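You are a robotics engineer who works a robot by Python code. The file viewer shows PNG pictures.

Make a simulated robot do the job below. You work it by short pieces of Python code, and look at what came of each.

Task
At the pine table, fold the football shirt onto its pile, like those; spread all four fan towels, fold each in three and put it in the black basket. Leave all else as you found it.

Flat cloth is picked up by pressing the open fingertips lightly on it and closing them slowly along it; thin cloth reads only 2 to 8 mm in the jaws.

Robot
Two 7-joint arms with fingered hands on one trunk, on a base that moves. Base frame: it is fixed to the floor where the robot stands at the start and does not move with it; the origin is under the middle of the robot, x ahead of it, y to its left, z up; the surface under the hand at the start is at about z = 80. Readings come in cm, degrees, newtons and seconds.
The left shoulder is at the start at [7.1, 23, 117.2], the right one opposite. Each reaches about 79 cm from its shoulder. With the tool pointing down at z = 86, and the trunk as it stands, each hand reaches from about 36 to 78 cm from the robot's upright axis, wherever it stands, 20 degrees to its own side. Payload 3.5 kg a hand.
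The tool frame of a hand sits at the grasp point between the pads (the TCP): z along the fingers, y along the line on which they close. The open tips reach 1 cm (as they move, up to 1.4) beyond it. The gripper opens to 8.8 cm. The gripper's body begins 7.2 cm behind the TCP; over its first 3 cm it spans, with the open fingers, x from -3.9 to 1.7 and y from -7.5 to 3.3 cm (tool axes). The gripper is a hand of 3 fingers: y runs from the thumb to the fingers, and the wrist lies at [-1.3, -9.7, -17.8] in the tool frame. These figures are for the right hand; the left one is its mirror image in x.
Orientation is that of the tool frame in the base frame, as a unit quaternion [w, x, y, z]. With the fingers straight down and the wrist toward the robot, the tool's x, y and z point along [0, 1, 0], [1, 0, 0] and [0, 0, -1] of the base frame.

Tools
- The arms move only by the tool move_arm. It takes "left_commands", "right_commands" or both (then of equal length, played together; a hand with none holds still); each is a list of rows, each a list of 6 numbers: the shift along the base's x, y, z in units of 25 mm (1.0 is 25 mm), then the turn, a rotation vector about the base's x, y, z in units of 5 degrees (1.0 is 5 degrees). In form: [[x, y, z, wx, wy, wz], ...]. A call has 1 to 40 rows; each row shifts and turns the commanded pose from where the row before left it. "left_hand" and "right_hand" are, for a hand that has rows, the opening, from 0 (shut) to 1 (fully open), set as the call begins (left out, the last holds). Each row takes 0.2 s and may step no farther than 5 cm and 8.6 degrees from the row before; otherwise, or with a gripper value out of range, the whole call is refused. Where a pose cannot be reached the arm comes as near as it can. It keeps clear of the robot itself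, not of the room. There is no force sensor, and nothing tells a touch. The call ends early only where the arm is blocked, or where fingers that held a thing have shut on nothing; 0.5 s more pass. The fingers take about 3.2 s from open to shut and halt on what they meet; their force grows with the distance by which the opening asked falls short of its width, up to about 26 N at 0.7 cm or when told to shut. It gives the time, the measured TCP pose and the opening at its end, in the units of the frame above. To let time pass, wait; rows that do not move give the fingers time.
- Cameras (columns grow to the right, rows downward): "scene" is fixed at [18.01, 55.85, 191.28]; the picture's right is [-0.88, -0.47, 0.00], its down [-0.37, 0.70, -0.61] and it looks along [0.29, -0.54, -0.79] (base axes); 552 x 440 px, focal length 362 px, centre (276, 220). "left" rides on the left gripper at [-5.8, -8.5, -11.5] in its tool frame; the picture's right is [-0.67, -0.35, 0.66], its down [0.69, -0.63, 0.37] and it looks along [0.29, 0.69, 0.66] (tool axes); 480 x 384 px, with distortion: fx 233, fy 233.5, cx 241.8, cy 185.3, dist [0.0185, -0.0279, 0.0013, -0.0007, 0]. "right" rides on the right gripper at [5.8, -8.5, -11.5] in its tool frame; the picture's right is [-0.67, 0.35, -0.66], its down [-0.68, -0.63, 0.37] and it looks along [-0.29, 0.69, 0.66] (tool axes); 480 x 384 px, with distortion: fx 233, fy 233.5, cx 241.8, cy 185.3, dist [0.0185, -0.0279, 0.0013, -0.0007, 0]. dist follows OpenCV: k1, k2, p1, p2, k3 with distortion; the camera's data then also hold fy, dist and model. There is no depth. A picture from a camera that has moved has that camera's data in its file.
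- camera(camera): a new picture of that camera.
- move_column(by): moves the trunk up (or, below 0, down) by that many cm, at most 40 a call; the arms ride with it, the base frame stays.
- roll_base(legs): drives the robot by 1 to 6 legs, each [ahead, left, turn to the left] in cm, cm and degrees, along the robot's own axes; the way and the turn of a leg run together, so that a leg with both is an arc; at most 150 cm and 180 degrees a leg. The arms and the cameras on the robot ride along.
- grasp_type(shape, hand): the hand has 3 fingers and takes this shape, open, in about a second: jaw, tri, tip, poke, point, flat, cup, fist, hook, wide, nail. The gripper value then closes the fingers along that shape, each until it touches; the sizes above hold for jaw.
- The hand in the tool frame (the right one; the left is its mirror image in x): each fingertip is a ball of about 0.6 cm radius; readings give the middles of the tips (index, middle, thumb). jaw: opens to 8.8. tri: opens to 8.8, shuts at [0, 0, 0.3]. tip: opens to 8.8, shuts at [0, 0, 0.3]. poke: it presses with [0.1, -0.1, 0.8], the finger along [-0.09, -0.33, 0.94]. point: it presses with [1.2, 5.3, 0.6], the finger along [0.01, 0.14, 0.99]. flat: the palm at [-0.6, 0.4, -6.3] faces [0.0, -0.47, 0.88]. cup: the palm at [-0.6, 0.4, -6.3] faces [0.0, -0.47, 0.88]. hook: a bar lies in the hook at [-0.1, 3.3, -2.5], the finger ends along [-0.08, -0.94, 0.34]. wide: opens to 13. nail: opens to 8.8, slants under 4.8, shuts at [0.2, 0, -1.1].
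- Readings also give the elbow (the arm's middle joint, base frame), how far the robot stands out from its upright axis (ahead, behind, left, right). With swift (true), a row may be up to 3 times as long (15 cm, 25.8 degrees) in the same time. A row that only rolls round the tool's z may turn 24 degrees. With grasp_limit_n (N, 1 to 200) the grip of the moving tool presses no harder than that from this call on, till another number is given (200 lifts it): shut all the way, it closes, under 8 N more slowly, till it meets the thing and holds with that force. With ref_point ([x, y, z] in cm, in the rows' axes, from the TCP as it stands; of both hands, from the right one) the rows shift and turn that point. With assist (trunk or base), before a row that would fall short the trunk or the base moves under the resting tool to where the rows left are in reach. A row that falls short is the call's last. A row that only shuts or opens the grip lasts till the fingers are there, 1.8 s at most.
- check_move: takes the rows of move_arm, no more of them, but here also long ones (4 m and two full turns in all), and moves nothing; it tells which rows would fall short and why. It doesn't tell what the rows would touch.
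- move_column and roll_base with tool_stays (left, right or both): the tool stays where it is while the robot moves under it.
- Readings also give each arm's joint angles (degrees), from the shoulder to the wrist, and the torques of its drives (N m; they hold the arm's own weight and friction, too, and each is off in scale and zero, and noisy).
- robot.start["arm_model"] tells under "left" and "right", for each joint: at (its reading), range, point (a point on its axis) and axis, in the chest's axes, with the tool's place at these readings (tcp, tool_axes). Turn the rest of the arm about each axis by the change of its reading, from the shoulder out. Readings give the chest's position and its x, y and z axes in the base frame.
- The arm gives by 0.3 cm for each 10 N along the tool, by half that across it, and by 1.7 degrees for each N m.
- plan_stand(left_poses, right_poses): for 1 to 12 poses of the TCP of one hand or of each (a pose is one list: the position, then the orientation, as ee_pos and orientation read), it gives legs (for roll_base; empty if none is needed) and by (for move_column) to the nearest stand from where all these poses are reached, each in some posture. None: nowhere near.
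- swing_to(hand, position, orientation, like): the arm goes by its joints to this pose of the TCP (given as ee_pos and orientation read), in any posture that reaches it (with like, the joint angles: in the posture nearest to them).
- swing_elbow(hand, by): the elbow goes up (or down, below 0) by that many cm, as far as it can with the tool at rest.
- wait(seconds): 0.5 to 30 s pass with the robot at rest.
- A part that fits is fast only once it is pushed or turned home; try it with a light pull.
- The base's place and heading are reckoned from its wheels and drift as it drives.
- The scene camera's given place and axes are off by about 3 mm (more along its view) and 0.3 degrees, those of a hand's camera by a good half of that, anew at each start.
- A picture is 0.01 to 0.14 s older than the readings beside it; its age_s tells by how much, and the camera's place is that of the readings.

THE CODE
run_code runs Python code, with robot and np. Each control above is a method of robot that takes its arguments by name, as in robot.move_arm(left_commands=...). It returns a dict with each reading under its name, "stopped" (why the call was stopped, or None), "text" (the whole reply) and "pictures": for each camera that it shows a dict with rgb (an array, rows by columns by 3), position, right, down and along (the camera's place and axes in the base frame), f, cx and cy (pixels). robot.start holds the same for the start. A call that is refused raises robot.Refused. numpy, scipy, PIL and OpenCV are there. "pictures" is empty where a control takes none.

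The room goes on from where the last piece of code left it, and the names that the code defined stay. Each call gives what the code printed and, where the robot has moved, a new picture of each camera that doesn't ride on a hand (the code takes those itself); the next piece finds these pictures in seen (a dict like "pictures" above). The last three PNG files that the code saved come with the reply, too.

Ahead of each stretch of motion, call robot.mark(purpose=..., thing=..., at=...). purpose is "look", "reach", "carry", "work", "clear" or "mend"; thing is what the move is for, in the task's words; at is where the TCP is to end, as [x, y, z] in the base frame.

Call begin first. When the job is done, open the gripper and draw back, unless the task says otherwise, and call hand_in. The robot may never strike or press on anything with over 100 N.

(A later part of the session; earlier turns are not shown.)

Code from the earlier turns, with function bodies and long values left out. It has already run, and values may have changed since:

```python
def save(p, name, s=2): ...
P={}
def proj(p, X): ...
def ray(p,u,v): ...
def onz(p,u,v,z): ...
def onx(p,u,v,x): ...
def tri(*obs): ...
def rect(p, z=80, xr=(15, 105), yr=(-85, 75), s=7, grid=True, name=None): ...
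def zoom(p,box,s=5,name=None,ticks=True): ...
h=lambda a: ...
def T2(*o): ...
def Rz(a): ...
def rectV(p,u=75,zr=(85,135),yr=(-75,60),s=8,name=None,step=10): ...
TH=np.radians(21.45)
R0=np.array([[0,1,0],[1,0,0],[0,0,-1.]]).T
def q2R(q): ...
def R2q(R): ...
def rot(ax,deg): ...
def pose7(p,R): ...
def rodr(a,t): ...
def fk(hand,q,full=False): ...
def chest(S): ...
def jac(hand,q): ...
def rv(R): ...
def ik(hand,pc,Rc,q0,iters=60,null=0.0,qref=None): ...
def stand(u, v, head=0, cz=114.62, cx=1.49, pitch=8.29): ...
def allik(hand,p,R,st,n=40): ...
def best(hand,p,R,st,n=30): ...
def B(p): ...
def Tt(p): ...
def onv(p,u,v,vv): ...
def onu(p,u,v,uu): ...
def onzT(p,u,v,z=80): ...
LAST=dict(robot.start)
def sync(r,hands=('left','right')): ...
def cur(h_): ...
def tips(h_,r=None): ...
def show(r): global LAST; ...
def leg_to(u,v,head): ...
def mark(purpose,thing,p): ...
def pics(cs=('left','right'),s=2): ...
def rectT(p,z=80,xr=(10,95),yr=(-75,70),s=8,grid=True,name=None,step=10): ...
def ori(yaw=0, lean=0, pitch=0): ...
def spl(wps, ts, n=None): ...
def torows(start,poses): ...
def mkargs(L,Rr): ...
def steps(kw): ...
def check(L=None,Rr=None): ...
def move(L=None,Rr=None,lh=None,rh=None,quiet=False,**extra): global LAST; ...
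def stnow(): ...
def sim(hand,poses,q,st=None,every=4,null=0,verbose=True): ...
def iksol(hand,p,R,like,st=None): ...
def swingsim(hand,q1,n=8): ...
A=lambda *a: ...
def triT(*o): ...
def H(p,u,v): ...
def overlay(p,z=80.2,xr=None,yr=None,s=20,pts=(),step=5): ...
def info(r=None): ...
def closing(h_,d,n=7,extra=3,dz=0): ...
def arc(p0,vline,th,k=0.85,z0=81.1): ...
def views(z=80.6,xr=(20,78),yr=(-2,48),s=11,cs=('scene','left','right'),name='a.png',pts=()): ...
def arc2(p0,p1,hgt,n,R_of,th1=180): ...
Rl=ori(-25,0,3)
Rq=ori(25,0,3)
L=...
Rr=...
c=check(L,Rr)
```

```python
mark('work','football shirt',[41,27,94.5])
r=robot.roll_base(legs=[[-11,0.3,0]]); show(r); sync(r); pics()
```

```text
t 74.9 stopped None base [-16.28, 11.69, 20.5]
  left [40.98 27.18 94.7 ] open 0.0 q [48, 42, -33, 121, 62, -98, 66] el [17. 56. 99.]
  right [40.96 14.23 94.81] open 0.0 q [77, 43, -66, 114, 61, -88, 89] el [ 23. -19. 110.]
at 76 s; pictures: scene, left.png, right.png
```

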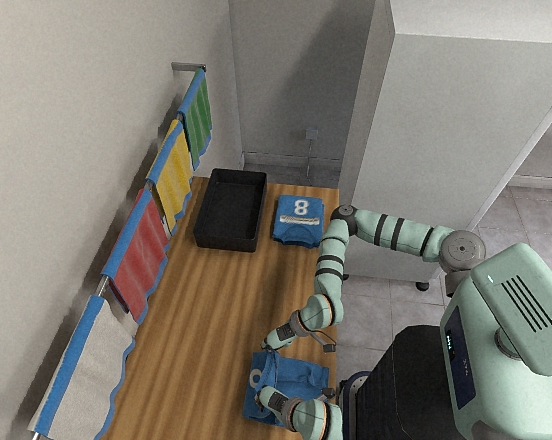

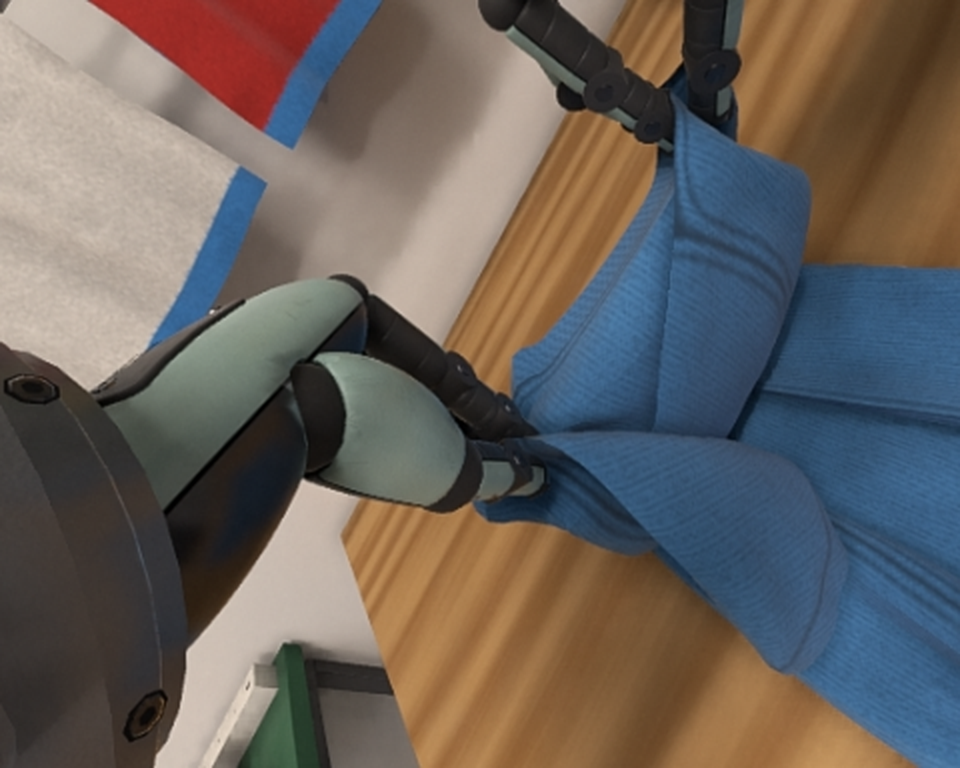

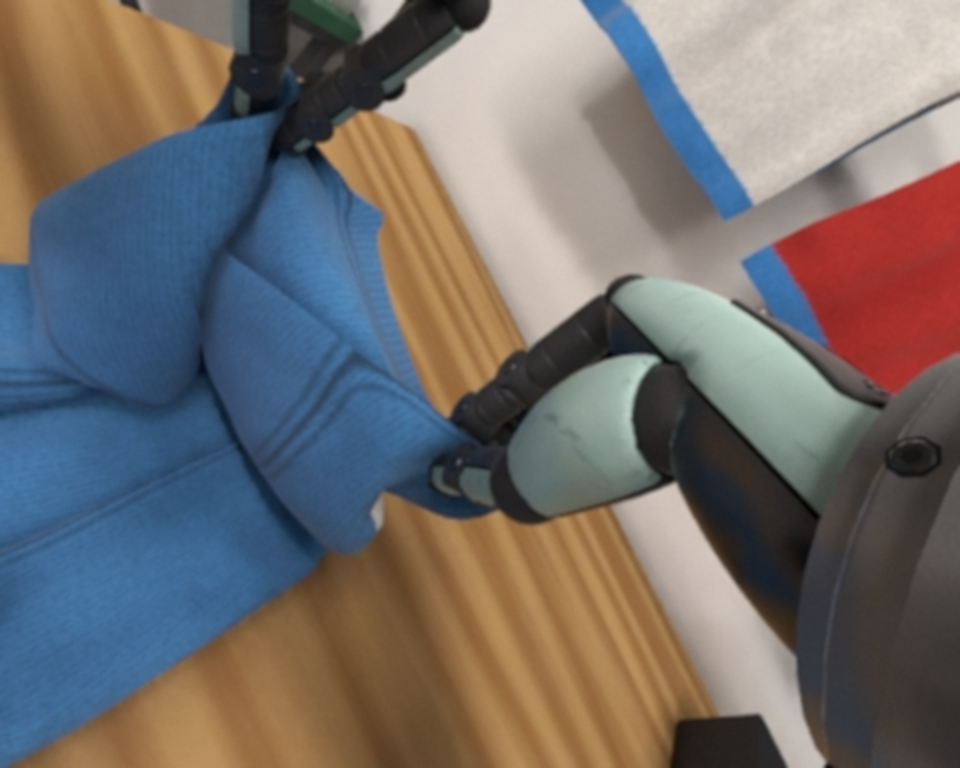

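```python
L=spl([cur('left'),(A(37,25.8,92),ori(-25,0,-20)),(A(33.5,26.4,88.3),ori(-25,0,-28)),(A(31,27.7,85),ori(-25,0,-35))],[0,4,8,12])
Rr=spl([cur('right'),(A(36.6,12.9,92),ori(25,0,-20)),(A(32.8,13.6,88.3),ori(25,0,-28)),(A(30.1,14.9,85),ori(25,0,-35))],[0,4,8,12])
o=sim('left',L,np.array(LAST['left_joint angles']),every=5);o=sim('right',Rr,np.array(LAST['right_joint angles']),every=5)
c=check(L,Rr)
if 'every row is in reach' in c['text']:
    mark('work','football shirt',L[-1][0])
    r=move(L,Rr); pics(); P['scene']=robot.camera(camera='scene')['pictures']['scene']; views(z=81.5,xr=(18,55),yr=(4,38),s=16)
```

```text
left 0 p[39.9, 26.6, 94.1] e0.0 m21(j4) q[46, 41, -34, 123, 57, -98, 66] el[16, 56, 98] wr[28, 32, 109]
  left 5 p[35.1, 26.0, 90.2] e0.0 m11(j4) q[34, 41, -42, 133, 31, -91, 68] el[11, 57, 94] wr[20, 31, 103]
  left 10 p[31.5, 27.3, 85.8] e0.0 m9(j4) q[22, 44, -51, 135, 1, -77, 71] el[5, 59, 92] wr[15, 33, 96]
  left 11 p[31.0, 27.7, 85.0] e0.0 m9(j4) q[20, 45, -52, 135, -5, -74, 72] el[3, 60, 92] wr[14, 33, 95]
  right 0 p[39.8, 13.7, 94.2] e0.0 m26(j4) q[75, 44, -67, 118, 57, -89, 91] el[23, -20, 109] wr[28, 8, 109]
  right 5 p[34.6, 13.1, 90.2] e0.0 m15(j4) q[65, 43, -73, 129, 35, -98, 102] el[20, -21, 103] wr[20, 8, 103]
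  right 10 p[30.7, 14.5, 85.8] e0.0 m16(j4) q[56, 36, -84, 128, 14, -105, 107] el[18, -19, 98] wr[14, 9, 96]
  right 11 p[30.1, 14.9, 85.0] e0.0 m17(j4) q[55, 35, -86, 127, 10, -106, 108] el[18, -19, 97] wr[13, 10, 95]
{'left_commands': (np.float64(1.3), np.float64(2.0), 12), 'right_commands': (np.float64(1.4), np.float64(2.0), 12)} every row is in reach
t 79.0 stopped None base [-16.26, 11.7, 20.5]
  left [30.98 27.57 85.  ] open 0.0 q [19, 45, -51, 135, -4, -74, 71] el [ 3. 59. 92.]
  right [30.07 14.9  85.03] open 0.0 q [54, 35, -85, 128, 10, -107, 108] el [ 18. -19.  97.]
  > left joints allow a turn about the tool's z of: [240.0, -80.0]
  > right joints allow a turn about the tool's z of: [80.0, -130.0]
at 82 s; pictures: scene, left.png, right.png, a.png
```

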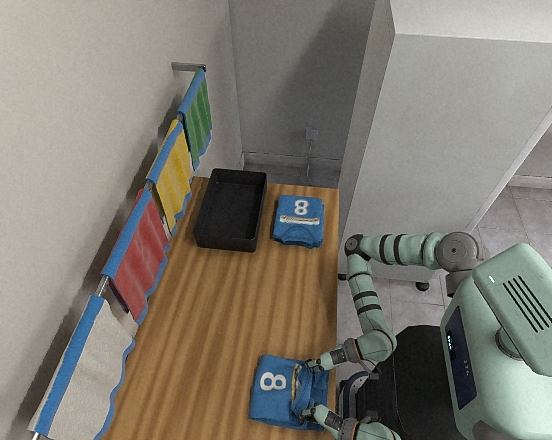

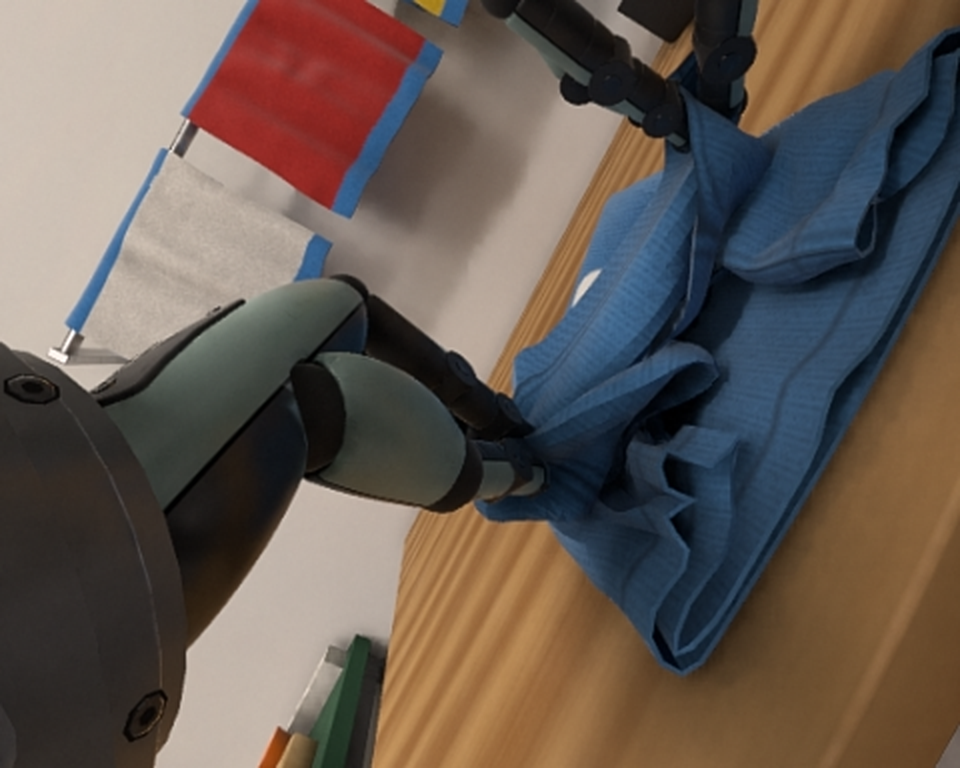

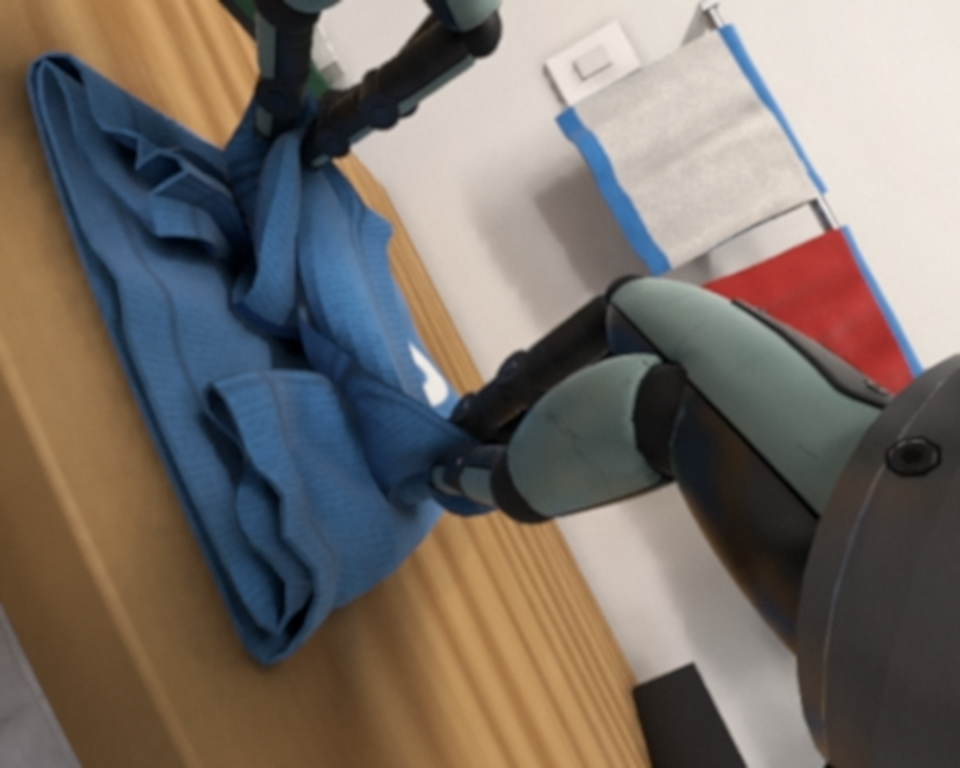

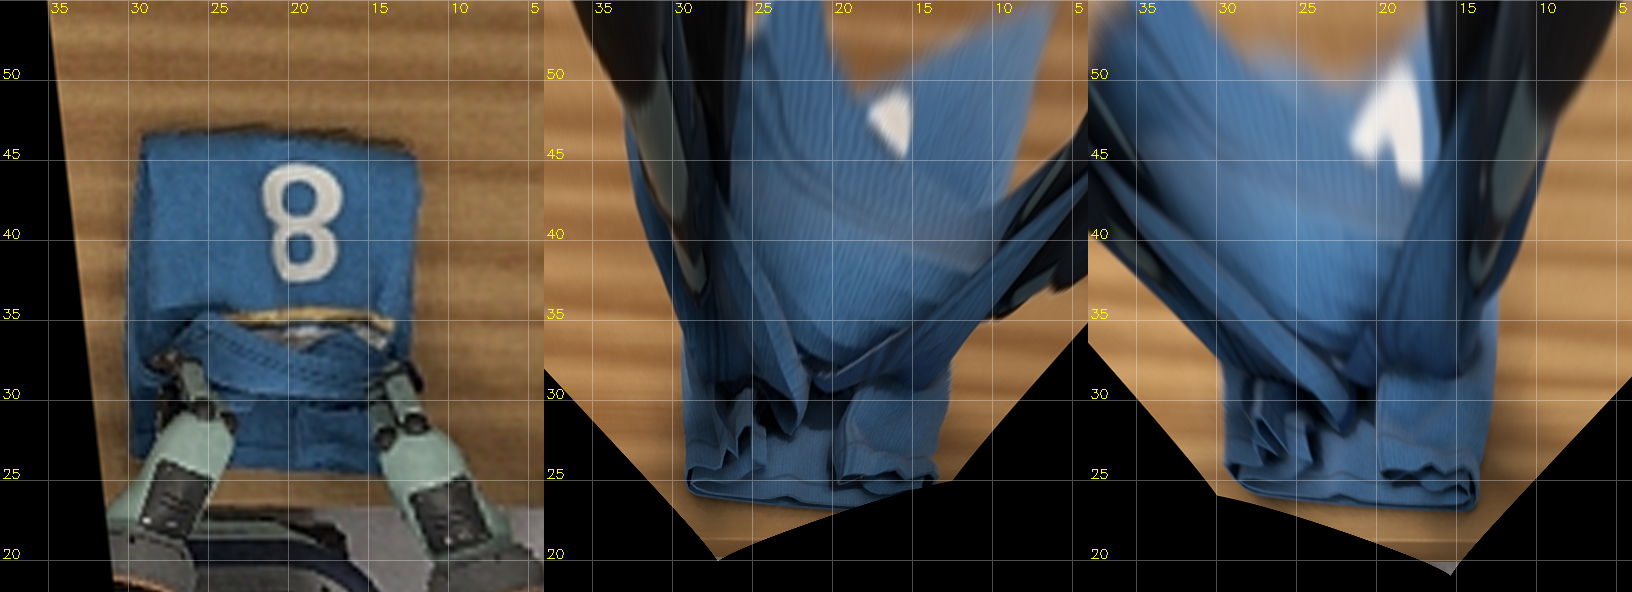

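```python
L=spl([cur('left'),(A(30.2,27.8,84.6),ori(-25,0,-35)),(A(25.3,28,84.3),ori(-25,0,-18)),(A(24.5,28,89),ori(-25,0,-5))],[0,3,8,12])
Rr=spl([cur('right'),(A(29.3,14.9,84.6),ori(25,0,-35)),(A(24.4,15,84.3),ori(25,0,-18)),(A(24.5,14,89),ori(25,0,-5))],[0,3,8,12])
c=check(L,Rr)
if 'every row is in reach' in c['text']:
    mark('clear','football shirt',L[-1][0])
    r=move(L,Rr,0.2,0.2); pics(); P['scene']=robot.camera(camera='scene')['pictures']['scene']; views(z=82,xr=(18,55),yr=(4,38),s=16)
```

```text
{'left_commands': (np.float64(1.7), np.float64(3.4), 12), 'right_commands': (np.float64(1.7), np.float64(3.4), 12)} left hand would fall short: row 10, 11, 12 (row 10: joint 4 at its end (1 is at the shoulder); short by 0.9 cm and 2.0 degrees; the last pose is in reach with the trunk moved by 5.0 cm; with assist the robot looks for a place from which the rows are in reach)
at 86 s; pictures: scene
```

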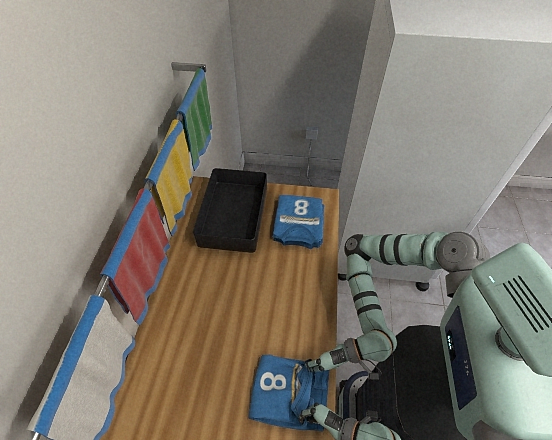

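```python
L=spl([cur('left'),(A(30.2,27.8,84.6),ori(-25,0,-35)),(A(25.3,28,84.3),ori(-25,0,-17)),(A(25,27.5,87.8),ori(-25,0,6))],[0,3,8,12])
Rr=spl([cur('right'),(A(29.3,14.9,84.6),ori(25,0,-35)),(A(24.4,15,84.3),ori(25,0,-17)),(A(25,13,88.5),ori(25,0,6))],[0,3,8,12])
c=check(L,Rr)
if 'every row is in reach' in c['text']:
    mark('clear','football shirt',L[-1][0])
    r=move(L,Rr,0.2,0.2); pics(); P['scene']=robot.camera(camera='scene')['pictures']['scene']; views(z=82,xr=(18,55),yr=(4,38),s=16)
```

```text
{'left_commands': (np.float64(1.3), np.float64(5.8), 12), 'right_commands': (np.float64(1.7), np.float64(5.8), 12)} every row is in reach
t 90.7 stopped None base [-16.26, 11.7, 20.5]
  left [25.02 27.41 87.83] open 1.91 q [31, 39, -34, 141, 75, -122, 85] el [10. 56. 93.]
  right [24.91 12.96 88.54] open 1.94 q [56, 38, -58, 135, 75, -116, 104] el [ 19. -20. 100.]
  > left joints allow a turn about the tool's z of: [310.0, -20.0]
  > right joints allow a turn about the tool's z of: [30.0, -170.0]
at 91 s; pictures: scene, left.png, right.png, a.png
```

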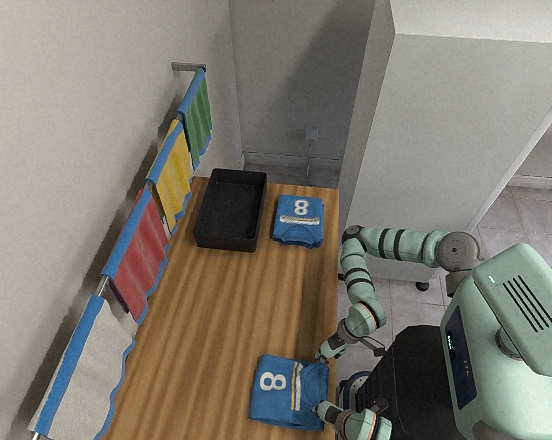

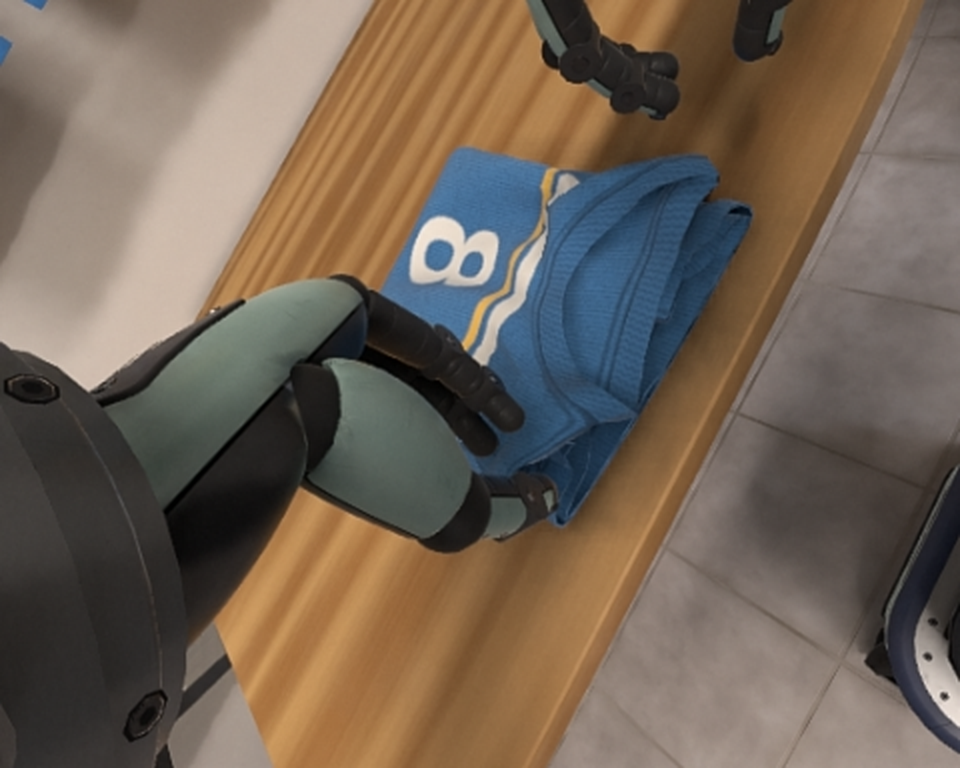

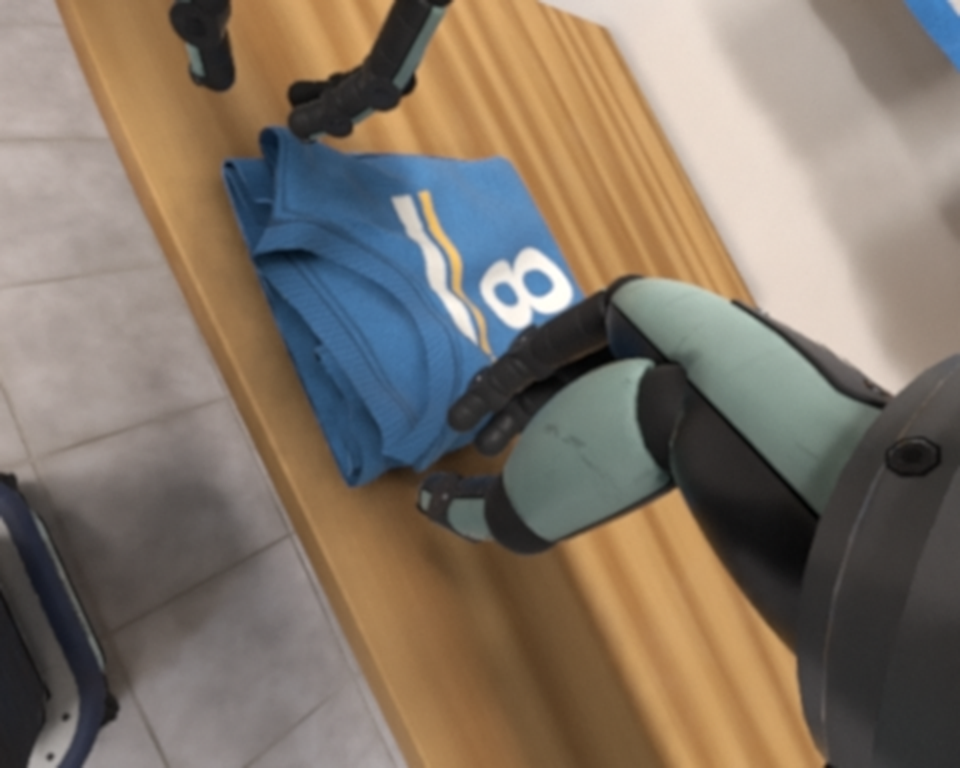

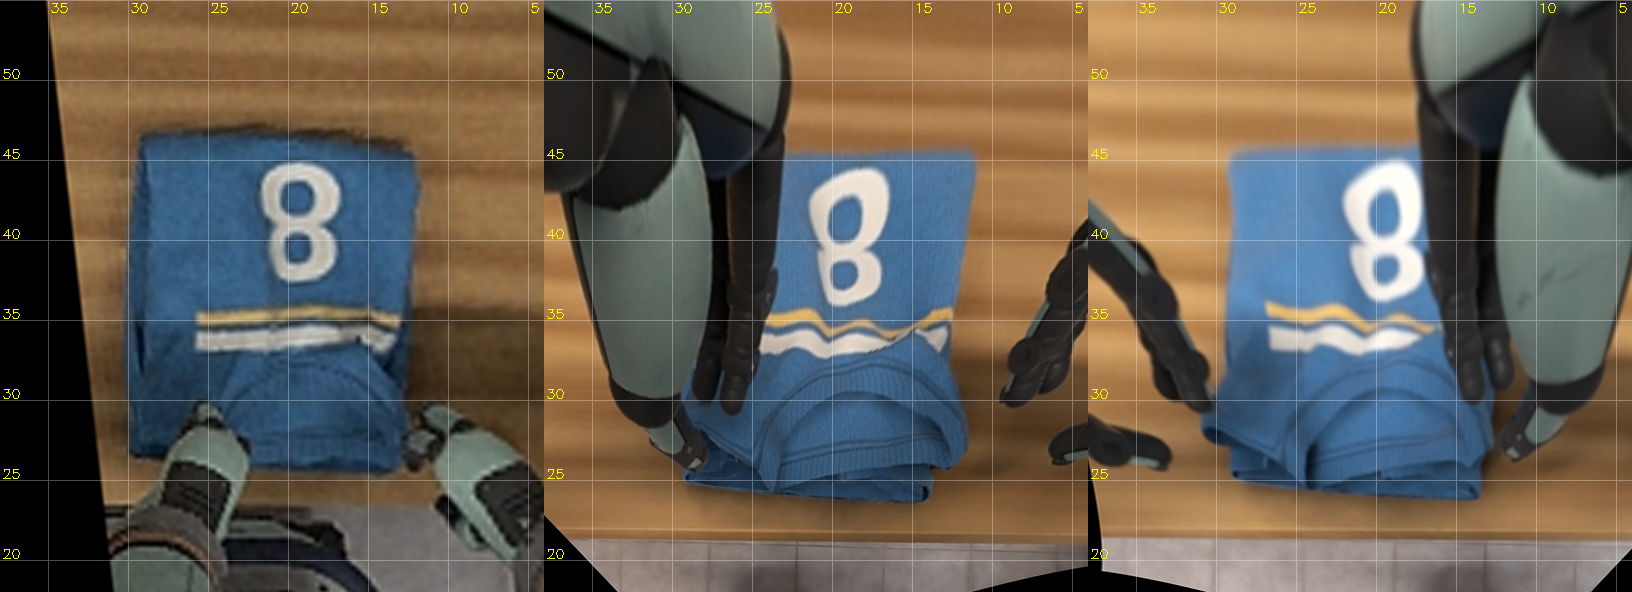

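```python
Pl,Pr=P['left'],P['right']
print('hem R corner',triT(H(Pl,751,210),H(Pr,354,485)))
print('hem L corner',triT(H(Pl,562,524),H(Pr,224,162)))
print('neck tip L',triT(H(Pl,636,420),H(Pr,254,257)))
print('neck tip R',triT(H(Pl,718,180),H(Pr,395,463)))
print('shoulder R',triT(H(Pl,705,157),H(Pr,419,470)))
print('8 centre',triT(H(Pl,466,257),H(Pr,506,295)),triT(H(Pl,434,250),H(Pr,537,283)))
print('shoulder L',onzT(Pr,h(264),h(130),83).round(1),onzT(Pr,h(264),h(130),82).round(1))
zoom(Pr,(100,50,230,260),5,'a.png'); zoom(Pl,(240,60,390,270),5,'b.png')
for (u,v,hd) in ((-6,-4,-35),(-8,-6,-30),(-6,-6,-45)):
    st=stand(u,v,hd); print('== stand',u,v,hd)
    o=sim('left',[(A(44,-45,103),ori(-100,20)),(A(44,-38,93),ori(-100,20)),(A(44,-31,87),ori(-100,10)),(A(44,-25,89),ori(-100,10))],np.array([55,35,-45,90,80,-70,20.]),st,1)
    o=sim('right',[(A(31.5,-45,103),ori(-45,20)),(A(31.5,-38,93),ori(-45,20)),(A(31.5,-31,87),ori(-45,10)),(A(31.5,-25,89),ori(-45,10))],np.array([60,40,-60,110,60,-90,90.]),st,1)
```

```text
hem R corner (array([24.29, 13.56, 81.14]), array([0.12, 0.12]))
hem L corner (array([25.3 , 29.2 , 81.64]), array([0.11, 0.11]))
neck tip L (array([24.12, 23.97, 82.53]), array([0.17, 0.17]))
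neck tip R (array([25.27, 13.64, 83.27]), array([0.19, 0.19]))
shoulder R (array([25.96, 12.92, 83.69]), array([0.13, 0.13]))
8 centre (array([37.55, 19.2 , 82.69]), array([0.13, 0.13])) (array([40.58, 19.28, 82.83]), array([0.08, 0.08]))
shoulder L [27.2 29.9 83. ] [27.8 30.7 82. ]
== stand -6 -4 -35
  left 0 p[44.0, -45.0, 103.0] e0.0 m45(j2) q[79, 22, -35, 63, 94, -67, -8] el[39, -4, 108] wr[47, -30, 117]
  left 1 p[44.0, -38.0, 93.0] e0.0 m53(j2) q[60, 30, -36, 79, 90, -61, -11] el[39, 4, 100] wr[47, -23, 107]
  left 2 p[44.0, -31.0, 87.0] e0.0 m58(j4) q[54, 37, -39, 86, 91, -66, -7] el[39, 9, 99] wr[47, -19, 103]
  left 3 p[44.0, -25.0, 89.0] e0.0 m46(j4) q[48, 47, -35, 98, 95, -68, -5] el[40, 15, 100] wr[47, -13, 105]
  right 0 p[31.5, -45.0, 103.0] e0.0 m21(j6) q[81, 42, -57, 112, 88, -143, 129] el[3, -52, 112] wr[24, -33, 118]
  right 1 p[31.5, -38.0, 93.0] e0.0 m17(j6) q[76, 31, -69, 111, 82, -147, 144] el[6, -49, 107] wr[24, -26, 108]
  right 2 p[31.5, -31.0, 87.0] e0.0 m24(j6) q[71, 23, -72, 107, 76, -140, 147] el[7, -45, 103] wr[24, -22, 103]
  right 3 p[31.5, -25.0, 89.0] e0.0 m7(j7) q[75, 13, -72, 105, 92, -157, 165] el[10, -41, 103] wr[24, -16, 105]
== stand -8 -6 -30
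  left 0 p[44.0, -45.0, 103.0] e0.0 m40(j2) q[82, 17, -35, 54, 99, -68, -16] el[35, -5, 109] wr[47, -30, 117]
  left 1 p[44.0, -38.0, 93.0] e0.0 m48(j2) q[64, 25, -36, 72, 95, -63, -19] el[36, 3, 101] wr[47, -23, 107]
  left 2 p[44.0, -31.0, 87.0] e0.0 m55(j2) q[57, 32, -39, 79, 95, -68, -15] el[36, 8, 100] wr[47, -19, 103]
  left 3 p[44.0, -25.0, 89.0] e0.0 m53(j4) q[52, 42, -36, 91, 100, -71, -11] el[36, 14, 100] wr[47, -13, 105]
  right 0 p[31.5, -45.0, 103.0] e0.0 m14(j6) q[81, 44, -58, 113, 94, -150, 138] el[5, -54, 112] wr[24, -33, 118]
  right 1 p[31.5, -38.0, 93.0] e0.0 m12(j6) q[77, 33, -71, 111, 89, -152, 153] el[8, -50, 107] wr[24, -26, 108]
  right 2 p[31.5, -31.0, 87.0] e0.0 m18(j7) q[71, 23, -72, 106, 81, -144, 154] el[9, -46, 103] wr[24, -22, 103]
  right 3 p[31.5, -25.0, 89.0] e0.0 m1(j7) q[77, 14, -73, 103, 97, -158, 171] el[12, -42, 104] wr[24, -16, 105]
== stand -6 -6 -45
  left 0 p[44.0, -45.0, 103.0] e0.0 m60(j4) q[67, 41, -32, 84, 93, -68, 4] el[43, -4, 106] wr[47, -30, 117]
  left 1 p[44.0, -38.0, 93.0] e0.0 m48(j4) q[48, 46, -29, 96, 89, -59, -3] el[42, 4, 100] wr[47, -23, 107]
  left 2 p[44.0, -31.0, 87.0] e0.0 m43(j4) q[40, 53, -31, 101, 91, -63, -2] el[42, 9, 100] wr[47, -19, 103]
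  left 3 p[44.0, -25.0, 89.0] e0.0 m33(j4) q[32, 63, -25, 111, 96, -61, -3] el[42, 15, 102] wr[47, -13, 105]
  right 0 p[31.5, -45.0, 103.0] e0.0 m26(j6) q[85, 27, -59, 102, 80, -138, 121] el[2, -51, 111] wr[24, -33, 118]
  right 1 p[31.5, -38.0, 93.0] e0.0 m24(j6) q[79, 16, -70, 101, 73, -140, 133] el[4, -47, 106] wr[24, -26, 108]
  right 2 p[31.5, -31.0, 87.0] e0.0 m31(j6) q[74, 9, -73, 97, 69, -133, 137] el[5, -44, 102] wr[24, -22, 103]
  right 3 p[31.5, -25.0, 89.0] e0.0 m17(j6) q[75, -1, -71, 95, 78, -147, 149] el[7, -39, 102] wr[24, -16, 105]
at 91 s; pictures: a.png, b.png
```

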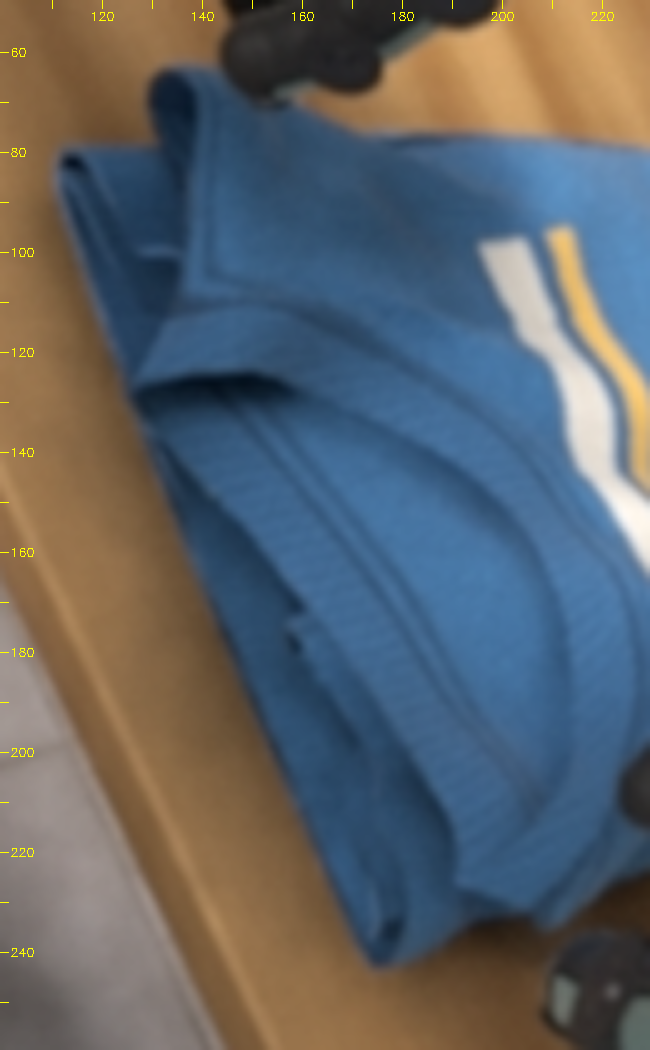

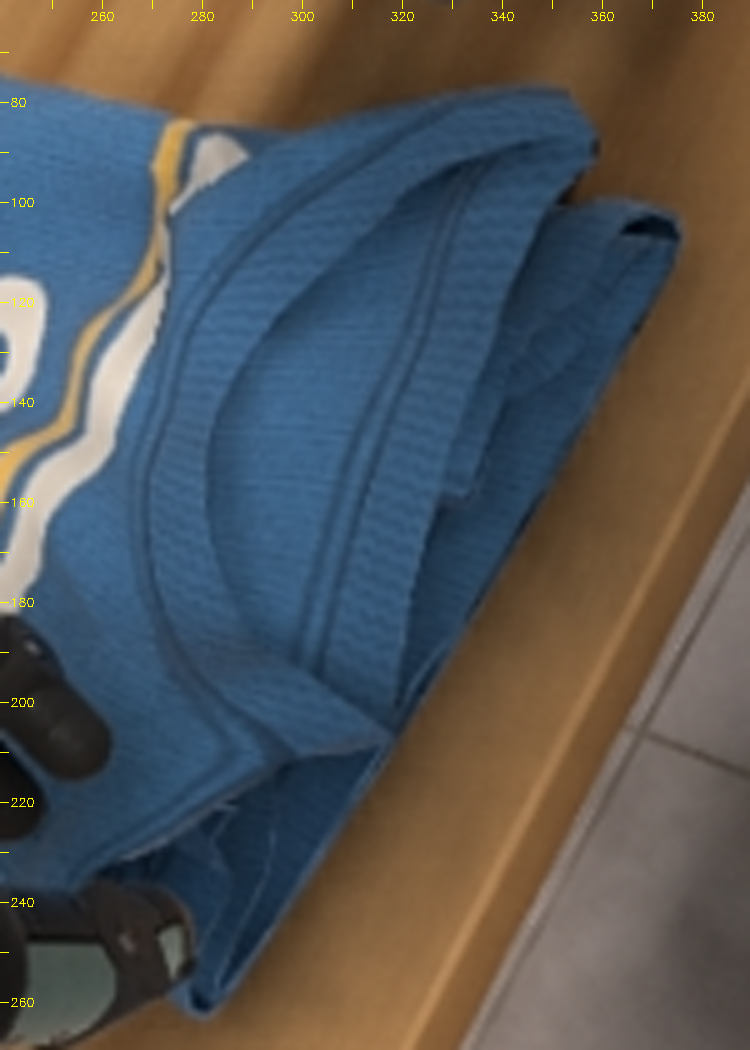

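```python
Rl=rot('z',-17)@rot('y',-6)@R0; Rq=rot('z',33)@rot('y',-5)@R0
pl=A(28.6,26.9,81.5); pr=A(27.5,15.8,81.4)
L=spl([cur('left'),(pl+A(-0.3,0,4.5),Rl),(pl+A(0,0,1.5),Rl),(pl,Rl)],[0,5,8,11])
Rr=spl([cur('right'),(pr+A(-0.3,0,4.6),Rq),(pr+A(0,0,1.5),Rq),(pr,Rq)],[0,5,8,11])
c=check(L,Rr)
if 'every row is in reach' in c['text']:
    mark('reach','football shirt',pl)
    r=move(L,Rr,0.48,0.48); info(); pics()
```

```text
{'left_commands': (np.float64(1.2), np.float64(2.9), 11), 'right_commands': (np.float64(1.2), np.float64(2.7), 11)} every row is in reach
t 93.6 stopped None base [-16.26, 11.7, 20.5]
  left [28.57 26.81 81.64] open 4.21 q [23, 37, -42, 133, 38, -98, 76] el [ 5. 56. 90.]
  right [27.39 15.81 81.59] open 4.25 q [47, 35, -65, 125, 42, -90, 82] el [ 15. -20.  95.]
  > left joints allow a turn about the tool's z of: [310.0, -60.0]
  > right joints allow a turn about the tool's z of: [70.0, -240.0]
   left cmd [28.6 26.9 81.5] tips [[31.04, 25.6, 81.67], [31.36, 26.89, 81.62], [25.92, 27.6, 81.15]] tq [5.92, 3.46, 2.78, 2.98, -0.09, 0.04, -0.06]
   right cmd [27.5 15.8 81.4] tips [[29.48, 17.62, 81.51], [30.13, 16.52, 81.53], [25.17, 14.44, 81.15]] tq [7.82, 1.71, 3.0, 2.67, 0.15, -0.16, 0.01]
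at 94 s; pictures: scene, left.png, right.png
```

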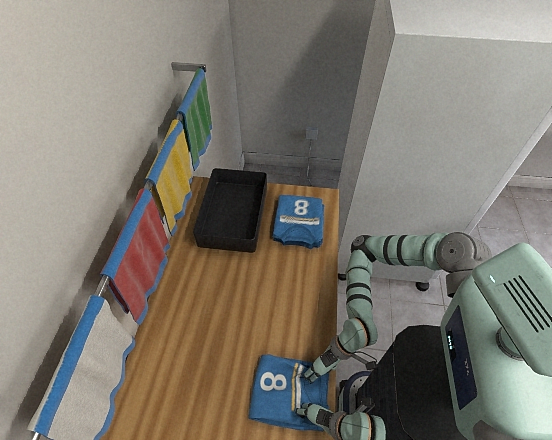

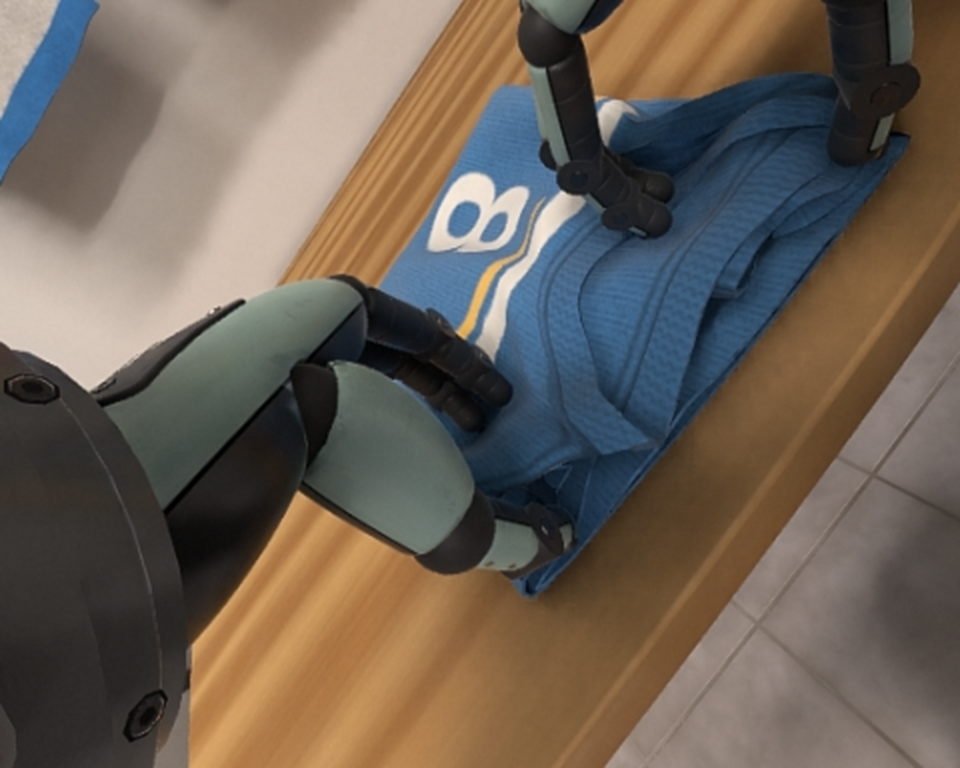

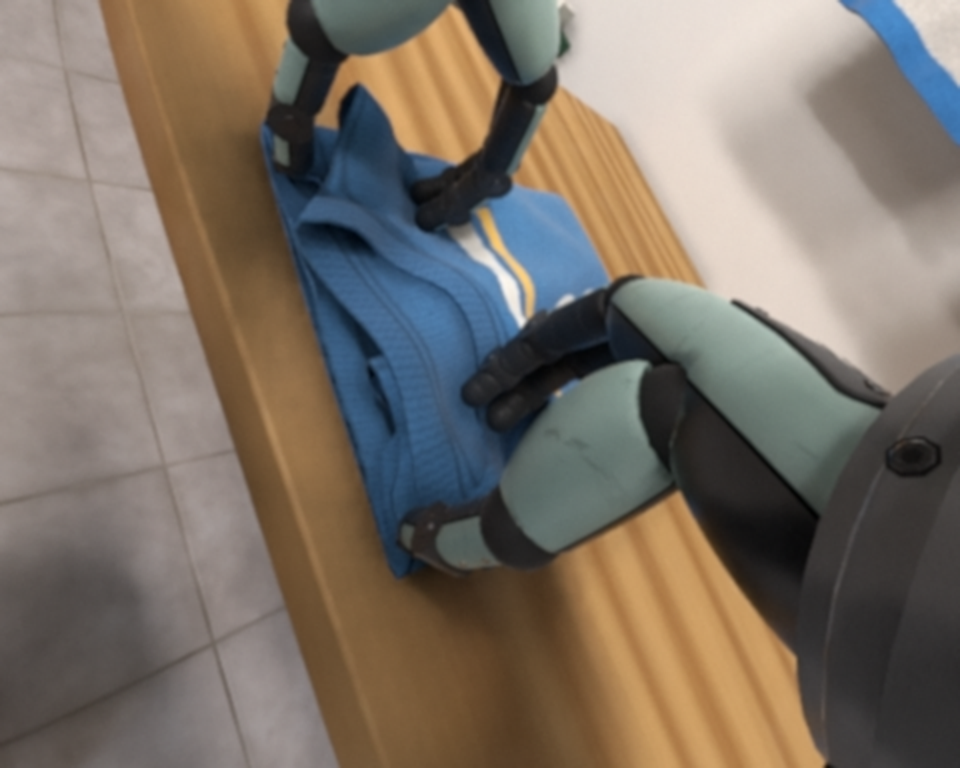

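```python
mark('work','football shirt',[30.3,26.4,81.3])
r=move(closing('left',1.7,7,3,-0.2),closing('right',1.7,7,3,-0.2),0,0); info()
mark('carry','football shirt',[33,26.4,89])
pl,Rl=cur('left'); pr,Rq=cur('right')
L=spl([(pl,Rl),(pl+A(0.4,0.2,3),Rl),(pl+A(2.2,0.6,7.5),Rl)],[0,3,7]); Rr=spl([(pr,Rq),(pr+A(0.4,-0.2,3),Rq),(pr+A(2.2,-0.6,7.5),Rq)],[0,3,7])
r=move(L,Rr); pics()
```

```text
t 96.5 stopped None base [-16.26, 11.7, 20.5]
  left [30.16 26.29 81.6 ] open 0.0 q [25, 36, -42, 130, 38, -97, 75] el [ 7. 55. 90.]
  right [28.83 16.74 81.52] open 0.0 q [49, 33, -65, 122, 43, -89, 81] el [ 16. -19.  95.]
  > left joints allow a turn about the tool's z of: [250.0, -60.0]
  > right joints allow a turn about the tool's z of: [50.0, -230.0]
   left cmd [30.23 26.4  81.3 ] tips [[30.37, 25.66, 81.4], [30.88, 27.22, 81.35], [29.32, 26.56, 81.14]] tq [4.61, 3.29, 1.69, 1.81, 0.38, -0.41, -0.1]
   right cmd [28.93 16.73 81.2 ] tips [[28.98, 17.47, 81.12], [30.09, 16.32, 81.4], [28.2, 16.24, 81.13]] tq [6.7, 2.61, 1.79, 1.49, 0.31, -0.22, -0.05]
t 98.8 stopped None base [-16.26, 11.7, 20.5]
  left [32.49 26.9  88.85] open 0.0 q [33, 35, -34, 133, 56, -113, 80] el [11. 54. 92.]
  right [31.14 16.12 88.77] open 0.0 q [56, 35, -57, 125, 59, -98, 83] el [ 19. -19.  99.]
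  > left joints allow a turn about the tool's z of: [310.0, -60.0]
  > right joints allow a turn about the tool's z of: [50.0, -230.0]
at 101 s; pictures: scene, left.png, right.png
```

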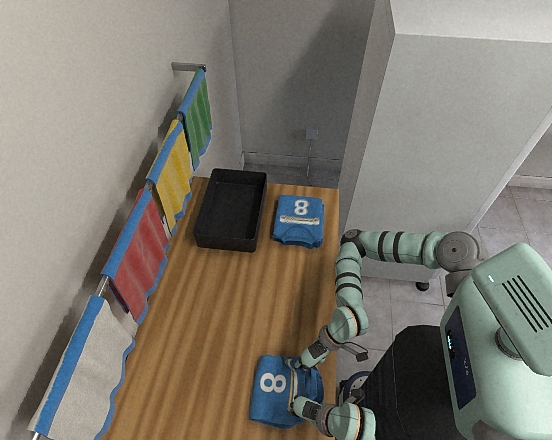

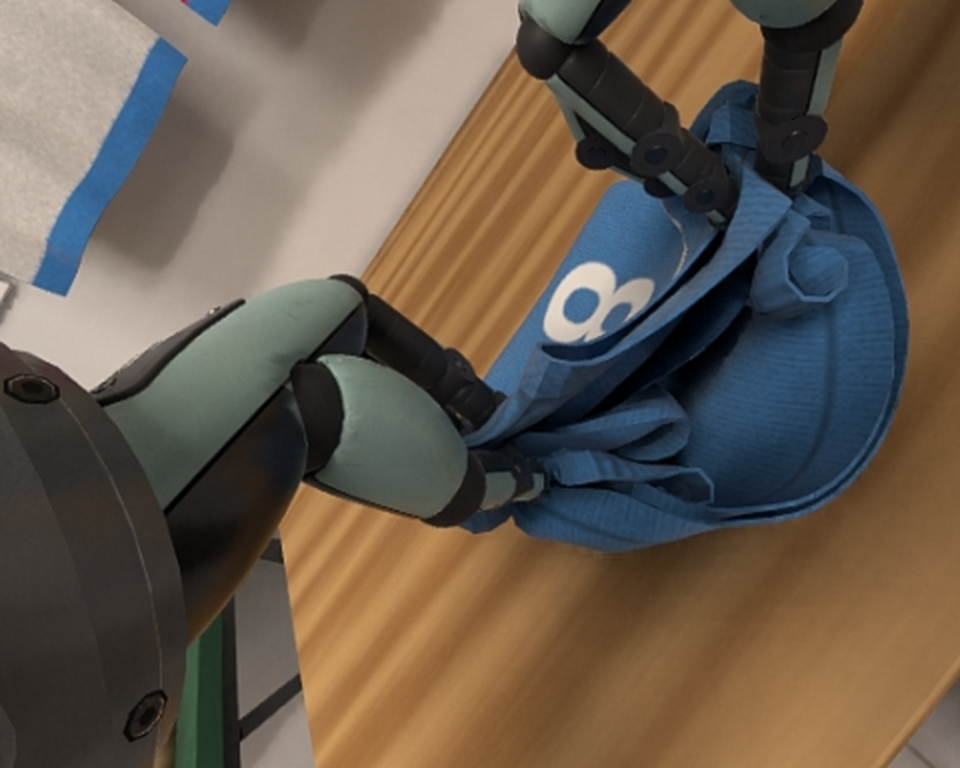

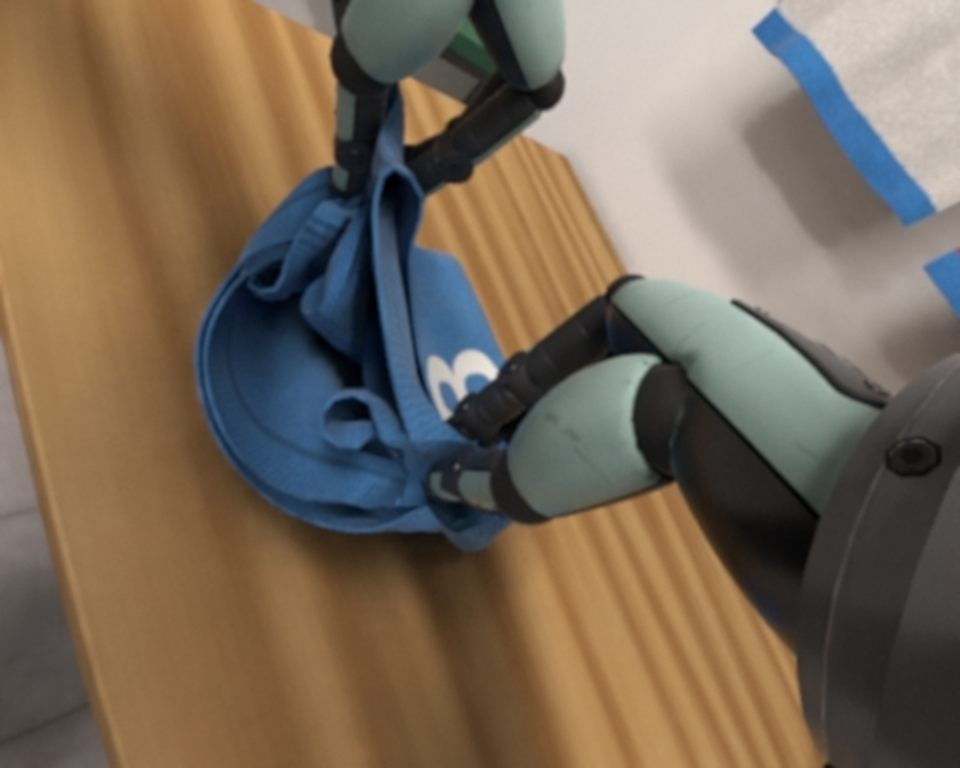

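```python
def basepose():
    x,y,a=LAST['robot x, y, heading']; t=Tt([x,y,0]); return t[0],t[1],a-np.degrees(TH)
def tonow(p,R,final):
    u,v,hd=basepose(); Rd=rot('z',hd-final[2]); return A(u,v,0)+Rd@(np.array(p,float)-A(final[0],final[1],0)), Rd@R
FIN=(-6,-5,-45)
mid=A(37.6,-44,110)
tl=tonow(mid+A(5.4,-0.35,0),ori(-103,15),FIN); tr=tonow(mid+A(-5.4,0.35,0),ori(-46,15),FIN)
print(tl[0],tr[0])
pl,Rl=cur('left'); pr,Rq=cur('right')
L=spl([(pl,Rl),(pl+A(6,0,7),Rl),(pl+A(12.5,-0.3,14),rot('z',-8)@Rl),tl],[0,5,10,20])
Rr=spl([(pr,Rq),(pr+A(6,0,7),Rq),(pr+A(11,0,14),rot('z',-6)@Rq),tr],[0,5,10,20])
print([round(np.linalg.norm(a[0]-b[0]),1) for a,b in zip(L,Rr)])
o=sim('left',L,np.array(LAST['left_joint angles']),every=10);o=sim('right',Rr,np.array(LAST['right_joint angles']),every=10)
c=check(L,Rr)
if 'every row is in reach' in c['text']:
    mark('carry','football shirt',[37.6,-33.5,87])
    r=move(L,Rr); pics()
```

```text
[ 51.72220956  22.62257925 110.        ] [ 43.47318958  15.61660542 110.        ]
[np.float64(10.9), np.float64(10.9), np.float64(10.9), np.float64(10.9), np.float64(11.0), np.float64(11.0), np.float64(10.9), np.float64(10.9), np.float64(10.9), np.float64(10.9), np.float64(11.0), np.float64(11.1), np.float64(11.1), np.float64(11.1), np.float64(11.1), np.float64(11.1), np.float64(11.1), np.float64(11.0), np.float64(11.0), np.float64(10.8)]
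  left 0 p[33.6, 27.0, 90.2] e0.0 m13(j4) q[36, 35, -32, 131, 59, -114, 79] el[12, 54, 93] wr[23, 32, 107]
  left 10 p[45.8, 26.6, 103.8] e0.0 m39(j4) q[61, 33, -20, 105, 81, -112, 58] el[22, 50, 102] wr[36, 33, 120]
  left 19 p[51.7, 22.6, 110.0] e0.0 m49(j2) q[73, 26, -11, 78, 93, -101, 11] el[25, 45, 107] wr[45, 35, 125]
  right 0 p[32.4, 16.1, 90.1] e0.0 m21(j4) q[58, 36, -56, 123, 61, -97, 81] el[20, -19, 100] wr[24, 9, 107]
  right 10 p[42.4, 16.1, 103.7] e0.0 m40(j4) q[80, 35, -48, 104, 81, -104, 83] el[25, -15, 110] wr[32, 11, 121]
  right 19 p[43.5, 15.6, 110.0] e0.0 m31(j6) q[99, 31, -60, 97, 95, -133, 121] el[26, -10, 119] wr[31, 18, 126]
{'left_commands': (np.float64(2.1), np.float64(3.5), 20), 'right_commands': (np.float64(2.0), np.float64(3.2), 20)} every row is in reach
t 110.6 stopped None base [-16.26, 11.7, 20.5]
  left [ 51.75  22.49 110.05] open 0.0 q [73, 27, -12, 79, 94, -101, 12] el [ 25.  46. 107.]
  right [ 43.52  15.58 109.94] open 0.0 q [100, 32, -61, 98, 96, -132, 122] el [ 26. -10. 120.]
  > left joints allow a turn about the tool's z of: [60.0, -90.0]
  > right joints allow a turn about the tool's z of: [60.0, -140.0]
at 112 s; pictures: scene, left.png, right.png
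```

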